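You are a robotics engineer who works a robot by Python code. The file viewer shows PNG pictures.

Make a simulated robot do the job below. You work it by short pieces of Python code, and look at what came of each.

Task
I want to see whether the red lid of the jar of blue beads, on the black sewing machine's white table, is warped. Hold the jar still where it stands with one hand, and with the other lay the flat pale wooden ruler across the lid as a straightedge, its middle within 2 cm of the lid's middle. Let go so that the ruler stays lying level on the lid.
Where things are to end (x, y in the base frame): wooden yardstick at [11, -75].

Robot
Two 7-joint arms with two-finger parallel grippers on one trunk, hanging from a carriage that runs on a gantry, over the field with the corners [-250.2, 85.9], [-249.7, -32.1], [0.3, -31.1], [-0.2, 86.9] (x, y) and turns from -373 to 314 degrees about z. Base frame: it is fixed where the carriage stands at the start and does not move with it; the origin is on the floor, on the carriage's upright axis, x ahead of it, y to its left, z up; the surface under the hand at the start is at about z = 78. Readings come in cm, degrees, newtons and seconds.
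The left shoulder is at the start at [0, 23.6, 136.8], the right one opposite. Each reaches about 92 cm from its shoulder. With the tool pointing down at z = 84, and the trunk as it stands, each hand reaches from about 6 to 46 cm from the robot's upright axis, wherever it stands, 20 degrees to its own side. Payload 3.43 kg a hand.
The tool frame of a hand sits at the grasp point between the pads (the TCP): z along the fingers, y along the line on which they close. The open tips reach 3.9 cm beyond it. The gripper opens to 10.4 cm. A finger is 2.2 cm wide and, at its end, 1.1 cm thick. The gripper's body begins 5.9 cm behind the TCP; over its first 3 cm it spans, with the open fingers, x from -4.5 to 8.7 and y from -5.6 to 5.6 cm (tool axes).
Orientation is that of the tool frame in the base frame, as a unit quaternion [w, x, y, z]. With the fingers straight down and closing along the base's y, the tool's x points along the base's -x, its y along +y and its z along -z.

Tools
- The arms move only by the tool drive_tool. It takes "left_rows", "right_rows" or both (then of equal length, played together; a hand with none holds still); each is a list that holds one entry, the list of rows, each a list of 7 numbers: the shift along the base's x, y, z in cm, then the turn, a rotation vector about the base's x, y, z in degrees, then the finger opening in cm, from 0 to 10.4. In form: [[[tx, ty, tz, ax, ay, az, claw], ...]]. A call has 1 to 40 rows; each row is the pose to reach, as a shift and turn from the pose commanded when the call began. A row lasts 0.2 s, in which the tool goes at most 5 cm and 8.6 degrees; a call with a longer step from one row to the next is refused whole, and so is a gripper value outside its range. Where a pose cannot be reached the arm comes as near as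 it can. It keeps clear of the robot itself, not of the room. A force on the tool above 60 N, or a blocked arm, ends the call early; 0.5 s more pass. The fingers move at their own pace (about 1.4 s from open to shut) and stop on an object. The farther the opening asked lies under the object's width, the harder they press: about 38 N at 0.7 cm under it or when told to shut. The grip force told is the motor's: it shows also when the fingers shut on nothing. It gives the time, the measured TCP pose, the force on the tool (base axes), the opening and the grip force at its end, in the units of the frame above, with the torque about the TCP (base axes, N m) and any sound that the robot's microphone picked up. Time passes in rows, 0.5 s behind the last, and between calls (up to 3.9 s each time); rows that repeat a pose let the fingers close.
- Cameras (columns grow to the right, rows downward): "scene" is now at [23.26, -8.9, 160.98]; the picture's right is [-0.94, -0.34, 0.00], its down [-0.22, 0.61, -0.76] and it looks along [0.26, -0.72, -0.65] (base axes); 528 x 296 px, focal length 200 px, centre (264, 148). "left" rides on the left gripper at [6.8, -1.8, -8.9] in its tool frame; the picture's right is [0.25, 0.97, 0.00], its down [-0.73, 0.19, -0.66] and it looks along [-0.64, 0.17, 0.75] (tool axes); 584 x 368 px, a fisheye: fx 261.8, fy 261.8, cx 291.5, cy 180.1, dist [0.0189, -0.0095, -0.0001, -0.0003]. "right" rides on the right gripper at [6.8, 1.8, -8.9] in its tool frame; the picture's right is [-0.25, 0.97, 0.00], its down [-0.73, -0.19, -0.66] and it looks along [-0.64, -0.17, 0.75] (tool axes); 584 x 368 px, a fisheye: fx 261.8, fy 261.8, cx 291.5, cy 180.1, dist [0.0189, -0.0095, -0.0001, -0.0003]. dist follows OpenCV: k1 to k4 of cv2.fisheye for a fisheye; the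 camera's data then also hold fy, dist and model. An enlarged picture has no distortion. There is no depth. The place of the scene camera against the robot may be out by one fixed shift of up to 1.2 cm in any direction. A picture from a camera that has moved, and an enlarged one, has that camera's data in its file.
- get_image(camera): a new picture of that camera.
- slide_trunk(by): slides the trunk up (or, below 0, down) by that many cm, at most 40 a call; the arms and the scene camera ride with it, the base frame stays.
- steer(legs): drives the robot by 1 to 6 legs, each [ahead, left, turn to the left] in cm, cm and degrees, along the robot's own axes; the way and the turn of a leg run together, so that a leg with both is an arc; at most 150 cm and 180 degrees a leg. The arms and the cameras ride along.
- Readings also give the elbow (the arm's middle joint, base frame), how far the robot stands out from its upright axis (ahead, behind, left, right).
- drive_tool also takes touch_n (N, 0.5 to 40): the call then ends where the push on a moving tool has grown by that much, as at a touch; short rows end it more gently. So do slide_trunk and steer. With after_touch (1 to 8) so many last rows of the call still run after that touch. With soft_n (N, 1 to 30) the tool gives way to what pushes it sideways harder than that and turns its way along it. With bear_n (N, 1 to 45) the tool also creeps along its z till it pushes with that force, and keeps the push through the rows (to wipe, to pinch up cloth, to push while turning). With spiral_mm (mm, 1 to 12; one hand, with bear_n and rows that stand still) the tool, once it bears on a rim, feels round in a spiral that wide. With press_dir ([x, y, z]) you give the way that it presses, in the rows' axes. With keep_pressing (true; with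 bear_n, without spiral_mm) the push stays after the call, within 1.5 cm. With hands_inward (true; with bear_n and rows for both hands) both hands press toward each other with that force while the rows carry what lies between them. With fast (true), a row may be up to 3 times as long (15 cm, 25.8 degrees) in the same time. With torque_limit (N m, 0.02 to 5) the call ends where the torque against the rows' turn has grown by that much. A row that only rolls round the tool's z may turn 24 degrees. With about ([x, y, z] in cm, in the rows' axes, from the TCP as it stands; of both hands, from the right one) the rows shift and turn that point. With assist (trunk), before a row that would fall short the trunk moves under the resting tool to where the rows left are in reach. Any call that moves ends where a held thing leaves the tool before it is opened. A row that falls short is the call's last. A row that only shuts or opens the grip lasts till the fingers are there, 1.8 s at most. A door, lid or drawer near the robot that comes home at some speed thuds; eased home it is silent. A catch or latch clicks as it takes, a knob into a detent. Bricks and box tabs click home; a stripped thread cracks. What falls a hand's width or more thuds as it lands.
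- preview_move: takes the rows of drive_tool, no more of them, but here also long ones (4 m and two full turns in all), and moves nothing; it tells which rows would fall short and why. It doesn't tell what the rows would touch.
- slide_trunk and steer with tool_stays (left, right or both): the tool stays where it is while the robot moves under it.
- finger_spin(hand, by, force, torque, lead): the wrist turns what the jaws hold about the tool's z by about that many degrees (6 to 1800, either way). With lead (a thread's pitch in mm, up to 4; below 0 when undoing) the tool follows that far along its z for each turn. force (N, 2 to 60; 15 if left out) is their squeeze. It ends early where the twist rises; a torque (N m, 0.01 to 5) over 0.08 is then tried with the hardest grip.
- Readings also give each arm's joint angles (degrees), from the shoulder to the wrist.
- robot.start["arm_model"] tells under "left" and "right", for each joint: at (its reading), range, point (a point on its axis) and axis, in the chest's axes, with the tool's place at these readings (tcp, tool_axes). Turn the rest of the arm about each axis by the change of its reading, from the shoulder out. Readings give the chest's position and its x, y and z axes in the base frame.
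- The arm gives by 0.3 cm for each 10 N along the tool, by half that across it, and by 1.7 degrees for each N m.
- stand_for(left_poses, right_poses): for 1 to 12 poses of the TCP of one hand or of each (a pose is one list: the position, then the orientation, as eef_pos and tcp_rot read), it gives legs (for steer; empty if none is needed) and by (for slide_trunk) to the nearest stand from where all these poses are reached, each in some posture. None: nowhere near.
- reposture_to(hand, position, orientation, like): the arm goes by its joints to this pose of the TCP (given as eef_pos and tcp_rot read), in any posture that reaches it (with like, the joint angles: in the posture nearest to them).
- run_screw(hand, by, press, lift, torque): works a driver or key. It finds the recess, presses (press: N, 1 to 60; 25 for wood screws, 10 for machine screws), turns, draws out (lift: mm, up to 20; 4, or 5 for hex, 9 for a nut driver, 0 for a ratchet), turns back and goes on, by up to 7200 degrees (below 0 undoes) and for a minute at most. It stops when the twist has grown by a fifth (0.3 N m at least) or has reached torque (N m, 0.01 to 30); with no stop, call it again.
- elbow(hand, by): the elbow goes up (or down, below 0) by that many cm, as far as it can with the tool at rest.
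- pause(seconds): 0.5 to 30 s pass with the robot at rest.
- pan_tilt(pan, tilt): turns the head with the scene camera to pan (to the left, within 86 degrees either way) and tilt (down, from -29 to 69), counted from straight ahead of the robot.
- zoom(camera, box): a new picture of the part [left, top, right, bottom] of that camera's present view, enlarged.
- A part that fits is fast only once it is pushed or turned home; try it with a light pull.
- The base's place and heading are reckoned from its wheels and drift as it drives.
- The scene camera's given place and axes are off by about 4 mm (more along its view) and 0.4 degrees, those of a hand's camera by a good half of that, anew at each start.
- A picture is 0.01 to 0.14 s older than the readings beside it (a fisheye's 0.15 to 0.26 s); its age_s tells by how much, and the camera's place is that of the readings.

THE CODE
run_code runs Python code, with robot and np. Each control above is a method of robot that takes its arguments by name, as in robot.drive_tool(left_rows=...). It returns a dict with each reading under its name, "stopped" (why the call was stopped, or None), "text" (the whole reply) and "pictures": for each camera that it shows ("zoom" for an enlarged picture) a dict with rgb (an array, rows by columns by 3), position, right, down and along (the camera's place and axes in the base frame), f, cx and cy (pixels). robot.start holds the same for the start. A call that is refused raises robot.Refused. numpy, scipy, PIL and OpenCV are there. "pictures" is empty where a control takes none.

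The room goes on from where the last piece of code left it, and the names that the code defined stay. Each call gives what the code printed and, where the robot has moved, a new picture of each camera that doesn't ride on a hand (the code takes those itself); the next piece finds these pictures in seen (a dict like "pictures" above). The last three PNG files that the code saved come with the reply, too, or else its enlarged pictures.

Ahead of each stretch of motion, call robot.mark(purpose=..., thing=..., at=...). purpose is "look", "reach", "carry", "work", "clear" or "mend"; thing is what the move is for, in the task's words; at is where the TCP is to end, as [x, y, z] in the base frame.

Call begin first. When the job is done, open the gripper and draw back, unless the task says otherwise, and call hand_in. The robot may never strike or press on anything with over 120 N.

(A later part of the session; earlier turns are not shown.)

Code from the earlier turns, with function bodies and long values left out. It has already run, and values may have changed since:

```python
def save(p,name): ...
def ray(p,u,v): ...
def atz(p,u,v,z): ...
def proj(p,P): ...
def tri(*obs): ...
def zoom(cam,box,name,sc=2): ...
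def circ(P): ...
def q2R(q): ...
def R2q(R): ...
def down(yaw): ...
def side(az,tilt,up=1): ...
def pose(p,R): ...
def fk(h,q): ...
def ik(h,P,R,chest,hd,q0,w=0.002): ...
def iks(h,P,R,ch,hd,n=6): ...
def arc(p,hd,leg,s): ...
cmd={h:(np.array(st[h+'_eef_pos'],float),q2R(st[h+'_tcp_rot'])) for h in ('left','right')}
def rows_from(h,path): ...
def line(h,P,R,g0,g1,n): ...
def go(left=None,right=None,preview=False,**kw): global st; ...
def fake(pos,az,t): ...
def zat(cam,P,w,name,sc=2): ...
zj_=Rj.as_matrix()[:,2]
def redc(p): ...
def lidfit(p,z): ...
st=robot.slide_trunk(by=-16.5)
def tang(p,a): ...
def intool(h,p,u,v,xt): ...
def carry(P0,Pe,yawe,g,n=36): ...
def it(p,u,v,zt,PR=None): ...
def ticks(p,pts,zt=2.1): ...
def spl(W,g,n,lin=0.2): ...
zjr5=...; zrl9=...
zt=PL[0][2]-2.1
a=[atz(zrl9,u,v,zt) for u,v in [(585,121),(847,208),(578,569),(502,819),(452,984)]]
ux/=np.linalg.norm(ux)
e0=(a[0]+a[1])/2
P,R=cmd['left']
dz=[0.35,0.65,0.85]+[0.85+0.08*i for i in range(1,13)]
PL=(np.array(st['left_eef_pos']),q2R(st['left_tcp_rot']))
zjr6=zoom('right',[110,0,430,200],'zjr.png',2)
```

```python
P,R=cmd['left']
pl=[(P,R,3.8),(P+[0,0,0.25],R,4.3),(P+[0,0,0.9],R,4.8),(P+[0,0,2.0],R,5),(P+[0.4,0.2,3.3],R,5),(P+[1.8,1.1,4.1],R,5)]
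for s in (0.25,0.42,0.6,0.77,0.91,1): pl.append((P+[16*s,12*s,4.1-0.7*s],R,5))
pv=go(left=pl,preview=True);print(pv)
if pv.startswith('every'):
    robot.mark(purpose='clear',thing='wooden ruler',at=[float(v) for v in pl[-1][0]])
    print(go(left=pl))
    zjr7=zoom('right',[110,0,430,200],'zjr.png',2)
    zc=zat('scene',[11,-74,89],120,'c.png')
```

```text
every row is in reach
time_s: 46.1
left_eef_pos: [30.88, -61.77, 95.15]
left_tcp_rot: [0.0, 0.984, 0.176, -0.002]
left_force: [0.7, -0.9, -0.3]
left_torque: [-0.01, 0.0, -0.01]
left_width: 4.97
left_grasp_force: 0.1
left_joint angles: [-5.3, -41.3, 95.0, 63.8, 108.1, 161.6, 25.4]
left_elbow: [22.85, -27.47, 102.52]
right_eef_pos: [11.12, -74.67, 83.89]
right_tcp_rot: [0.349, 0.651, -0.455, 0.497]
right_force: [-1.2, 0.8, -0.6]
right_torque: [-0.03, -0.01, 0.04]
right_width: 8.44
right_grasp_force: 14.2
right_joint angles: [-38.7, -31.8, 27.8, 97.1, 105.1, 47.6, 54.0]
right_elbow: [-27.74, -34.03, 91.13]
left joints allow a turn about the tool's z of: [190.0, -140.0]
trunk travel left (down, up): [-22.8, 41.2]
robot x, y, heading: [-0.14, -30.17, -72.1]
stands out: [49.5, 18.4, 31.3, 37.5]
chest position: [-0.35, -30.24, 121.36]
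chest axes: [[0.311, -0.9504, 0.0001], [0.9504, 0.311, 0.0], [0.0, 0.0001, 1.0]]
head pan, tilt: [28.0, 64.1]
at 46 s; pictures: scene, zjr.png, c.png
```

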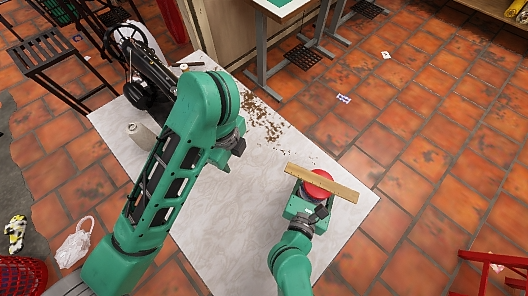

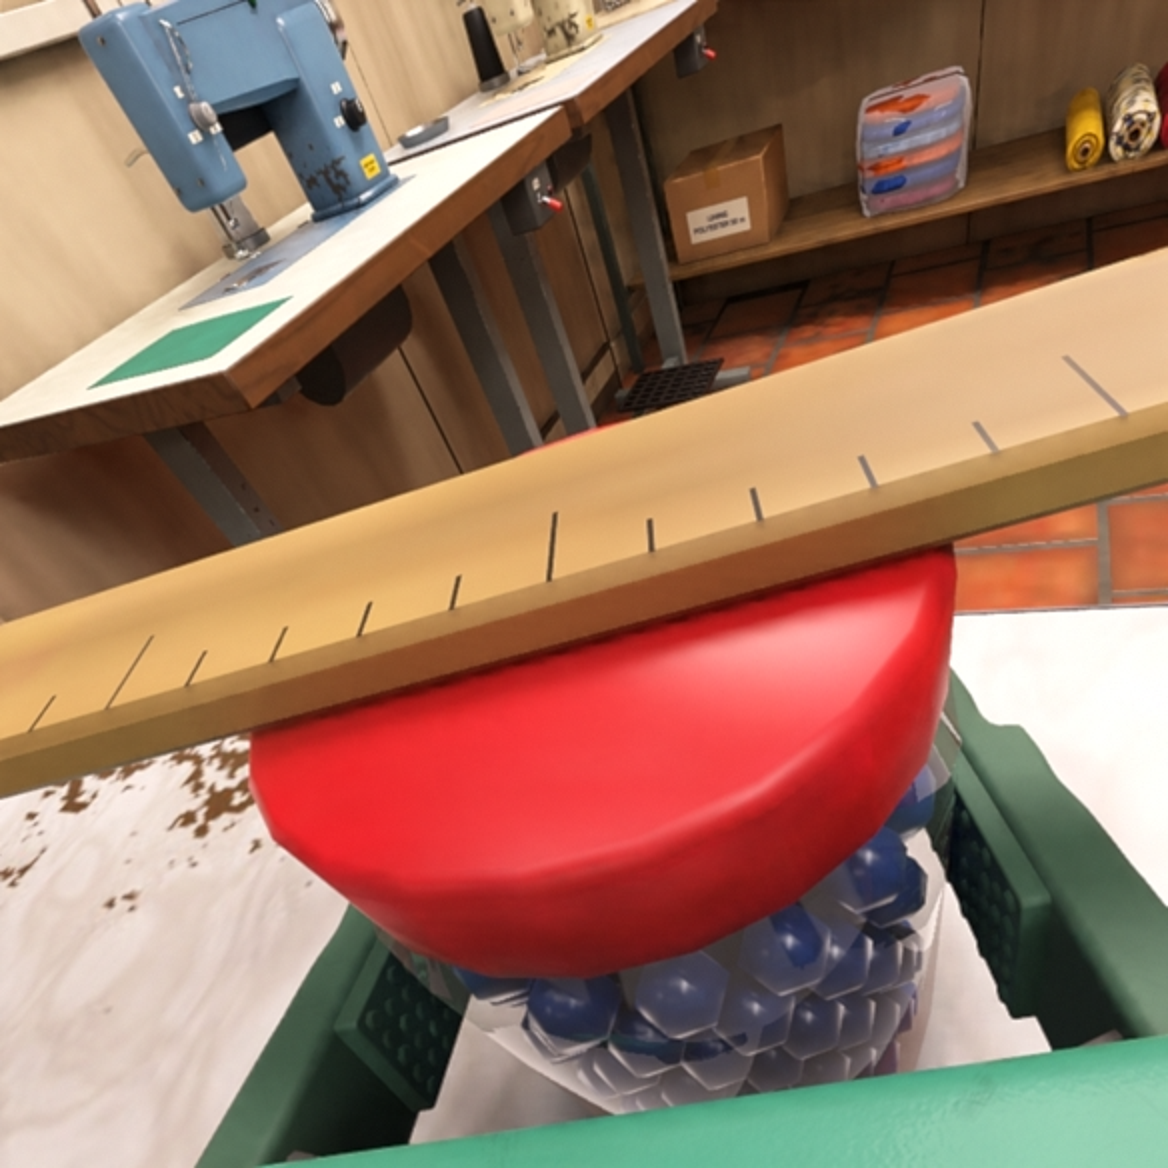

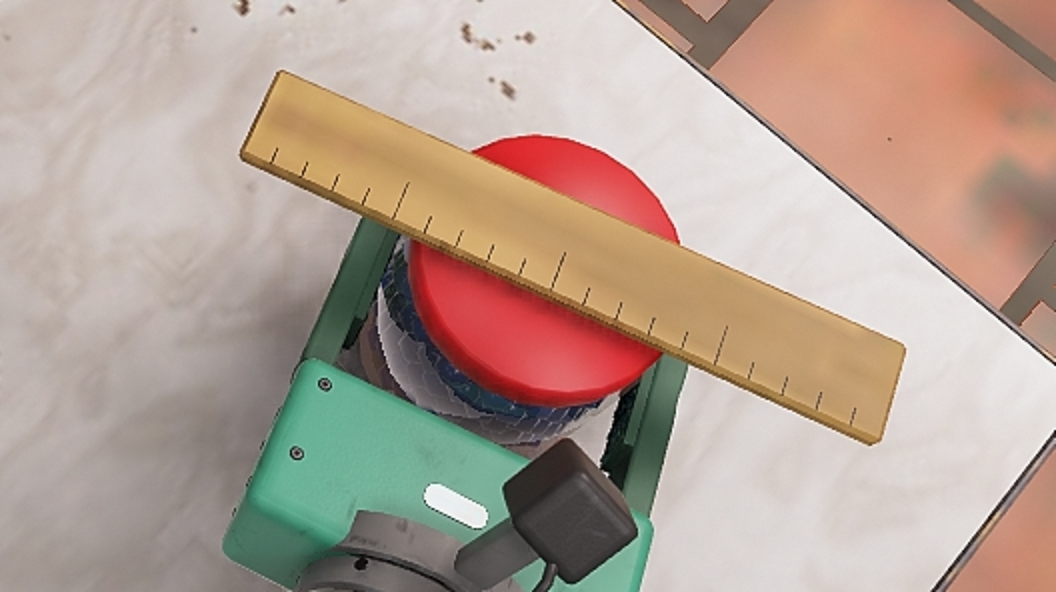

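```python
cmd['right']=(np.array(st['right_eef_pos']),q2R(st['right_tcp_rot']));P,R=cmd['right']
pr=[(P,R,10.4)]+line('right',P-15*zj_,R,10.4,10.4,9)
pv=go(right=pr,preview=True);print(pv)
if pv.startswith('every'):
    robot.mark(purpose='clear',thing='jar of blue beads',at=[float(v) for v in pr[-1][0]])
    print(go(right=pr))
    zjr8=zat('right',[11.2,-75.2,87],330,'zjr.png',2)
    zc=zat('scene',[11,-72,89],140,'c.png')
```

```text
every row is in reach
time_s: 49.3
left_eef_pos: [30.9, -61.67, 95.18]
left_tcp_rot: [0.0, 0.984, 0.176, -0.001]
left_force: [0.0, 0.3, 1.1]
left_torque: [0.02, -0.03, 0.0]
left_width: 4.97
left_grasp_force: 0.1
left_joint angles: [-5.3, -41.5, 95.1, 63.9, 108.0, 161.6, 25.3]
left_elbow: [23.19, -27.5, 102.62]
right_eef_pos: [5.91, -60.95, 87.69]
right_tcp_rot: [0.349, 0.651, -0.455, 0.497]
right_force: [0.5, 0.2, -0.1]
right_torque: [-0.02, 0.03, 0.03]
right_width: 10.42
right_grasp_force: 0.1
right_joint angles: [-61.8, -51.6, 27.7, 117.2, 88.6, 73.2, 57.5]
right_elbow: [-38.21, -35.02, 95.06]
right joints allow a turn about the tool's z of: [110.0, -230.0]
trunk travel left (down, up): [-22.8, 41.2]
robot x, y, heading: [-0.14, -30.17, -72.1]
stands out: [45.5, 18.5, 31.3, 44.4]
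chest position: [-0.35, -30.23, 121.36]
chest axes: [[0.3111, -0.9504, 0.0], [0.9504, 0.3111, 0.0001], [-0.0001, -0.0001, 1.0]]
head pan, tilt: [28.0, 64.1]
at 49 s; pictures: scene, zjr.png, c.png
```

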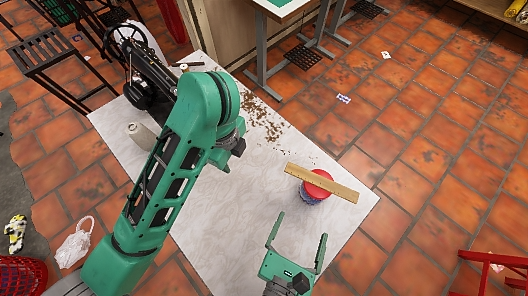

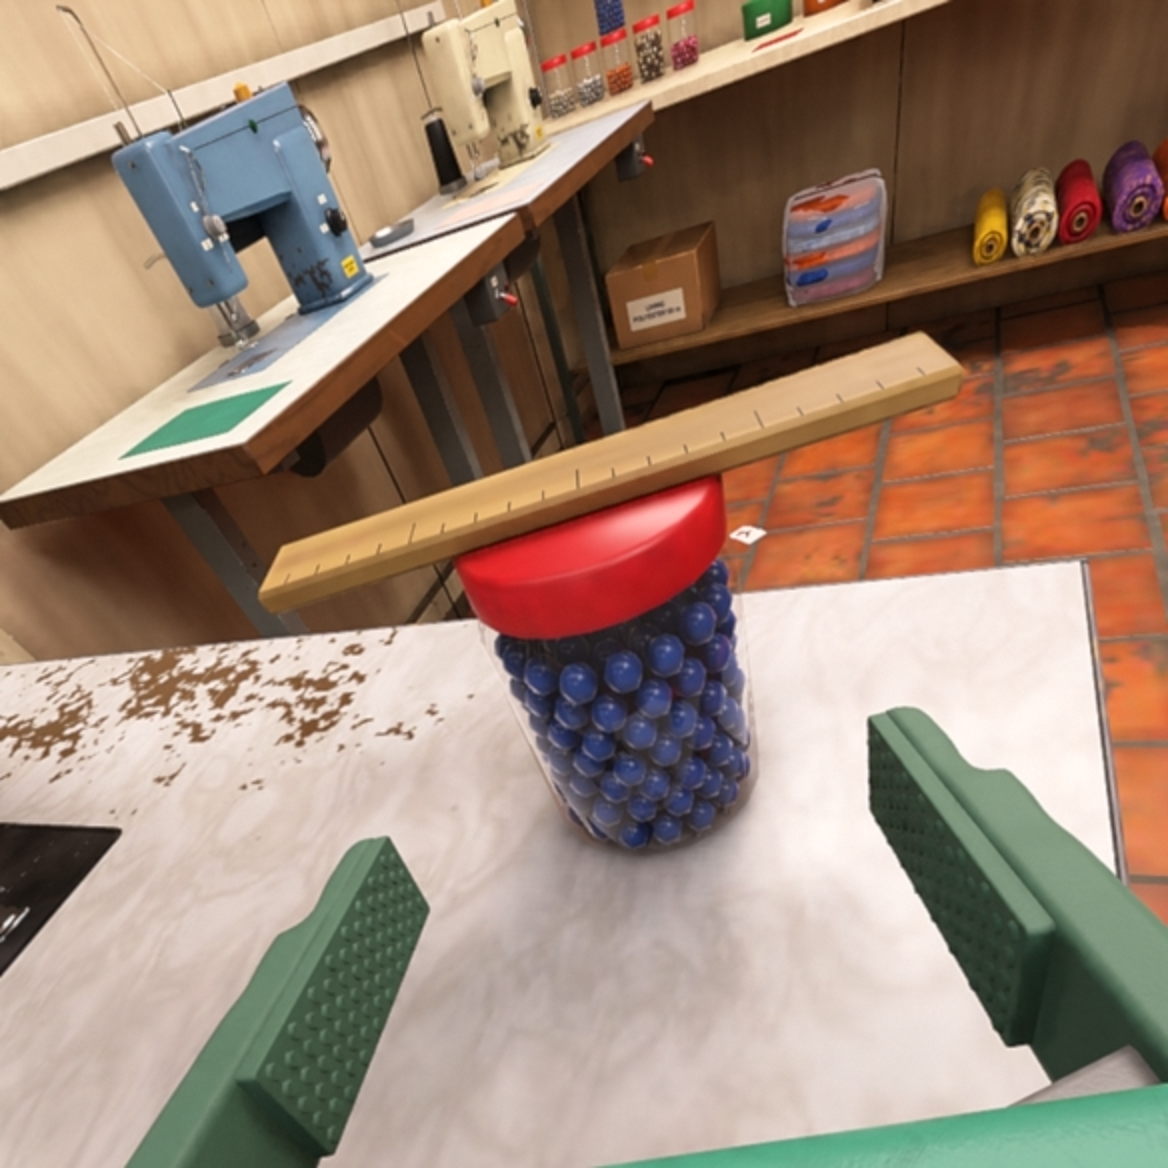

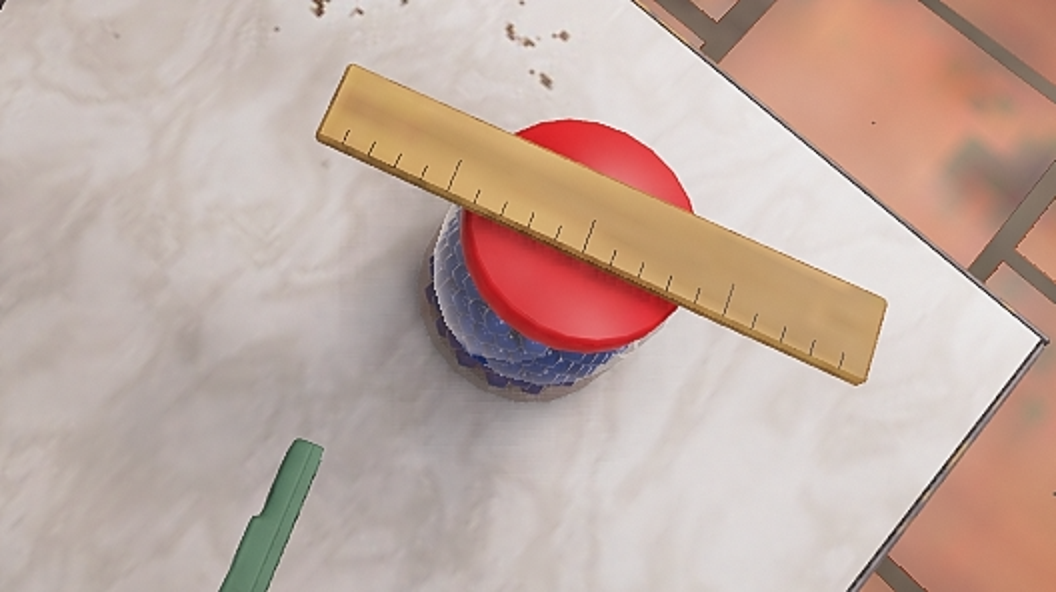

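```python
C=np.array([atz(zc,u,v,89.5) for u,v in [(349,64),(887,300),(865,380),(317,134)]]);print('ruler mid',C.mean(0))
lid=circ([atz(zc,u,v,88.7) for u,v in [(517,132),(545,122),(575,120),(610,126),(645,146),(675,177),(692,210),(676,308)]]);print('lid',lid,'offset',np.linalg.norm(C.mean(0)[:2]-lid[0][:2]))
print([tri((zc,*a),(zjr8,*b))[0] for a,b in [((349,64),(281,547)),((887,300),(918,332)),((864,378),(958,365)),((319,133),(262,588))]])
```

```text
ruler mid [ 11.26 -75.82  89.5 ]
lid (array([ 11.29, -75.41,   4.16]), np.float64(0.03651840178404964)) offset 0.41164874597253
[array([ 21.43, -73.64,  89.46]), array([  2.47, -80.77,  89.42]), array([  1.42, -77.97,  89.39]), array([ 20.27, -70.88,  89.53])]
at 49 s; pictures: none, as the robot has not moved
```

Request:
hand_in()

```text
Handed in.
```

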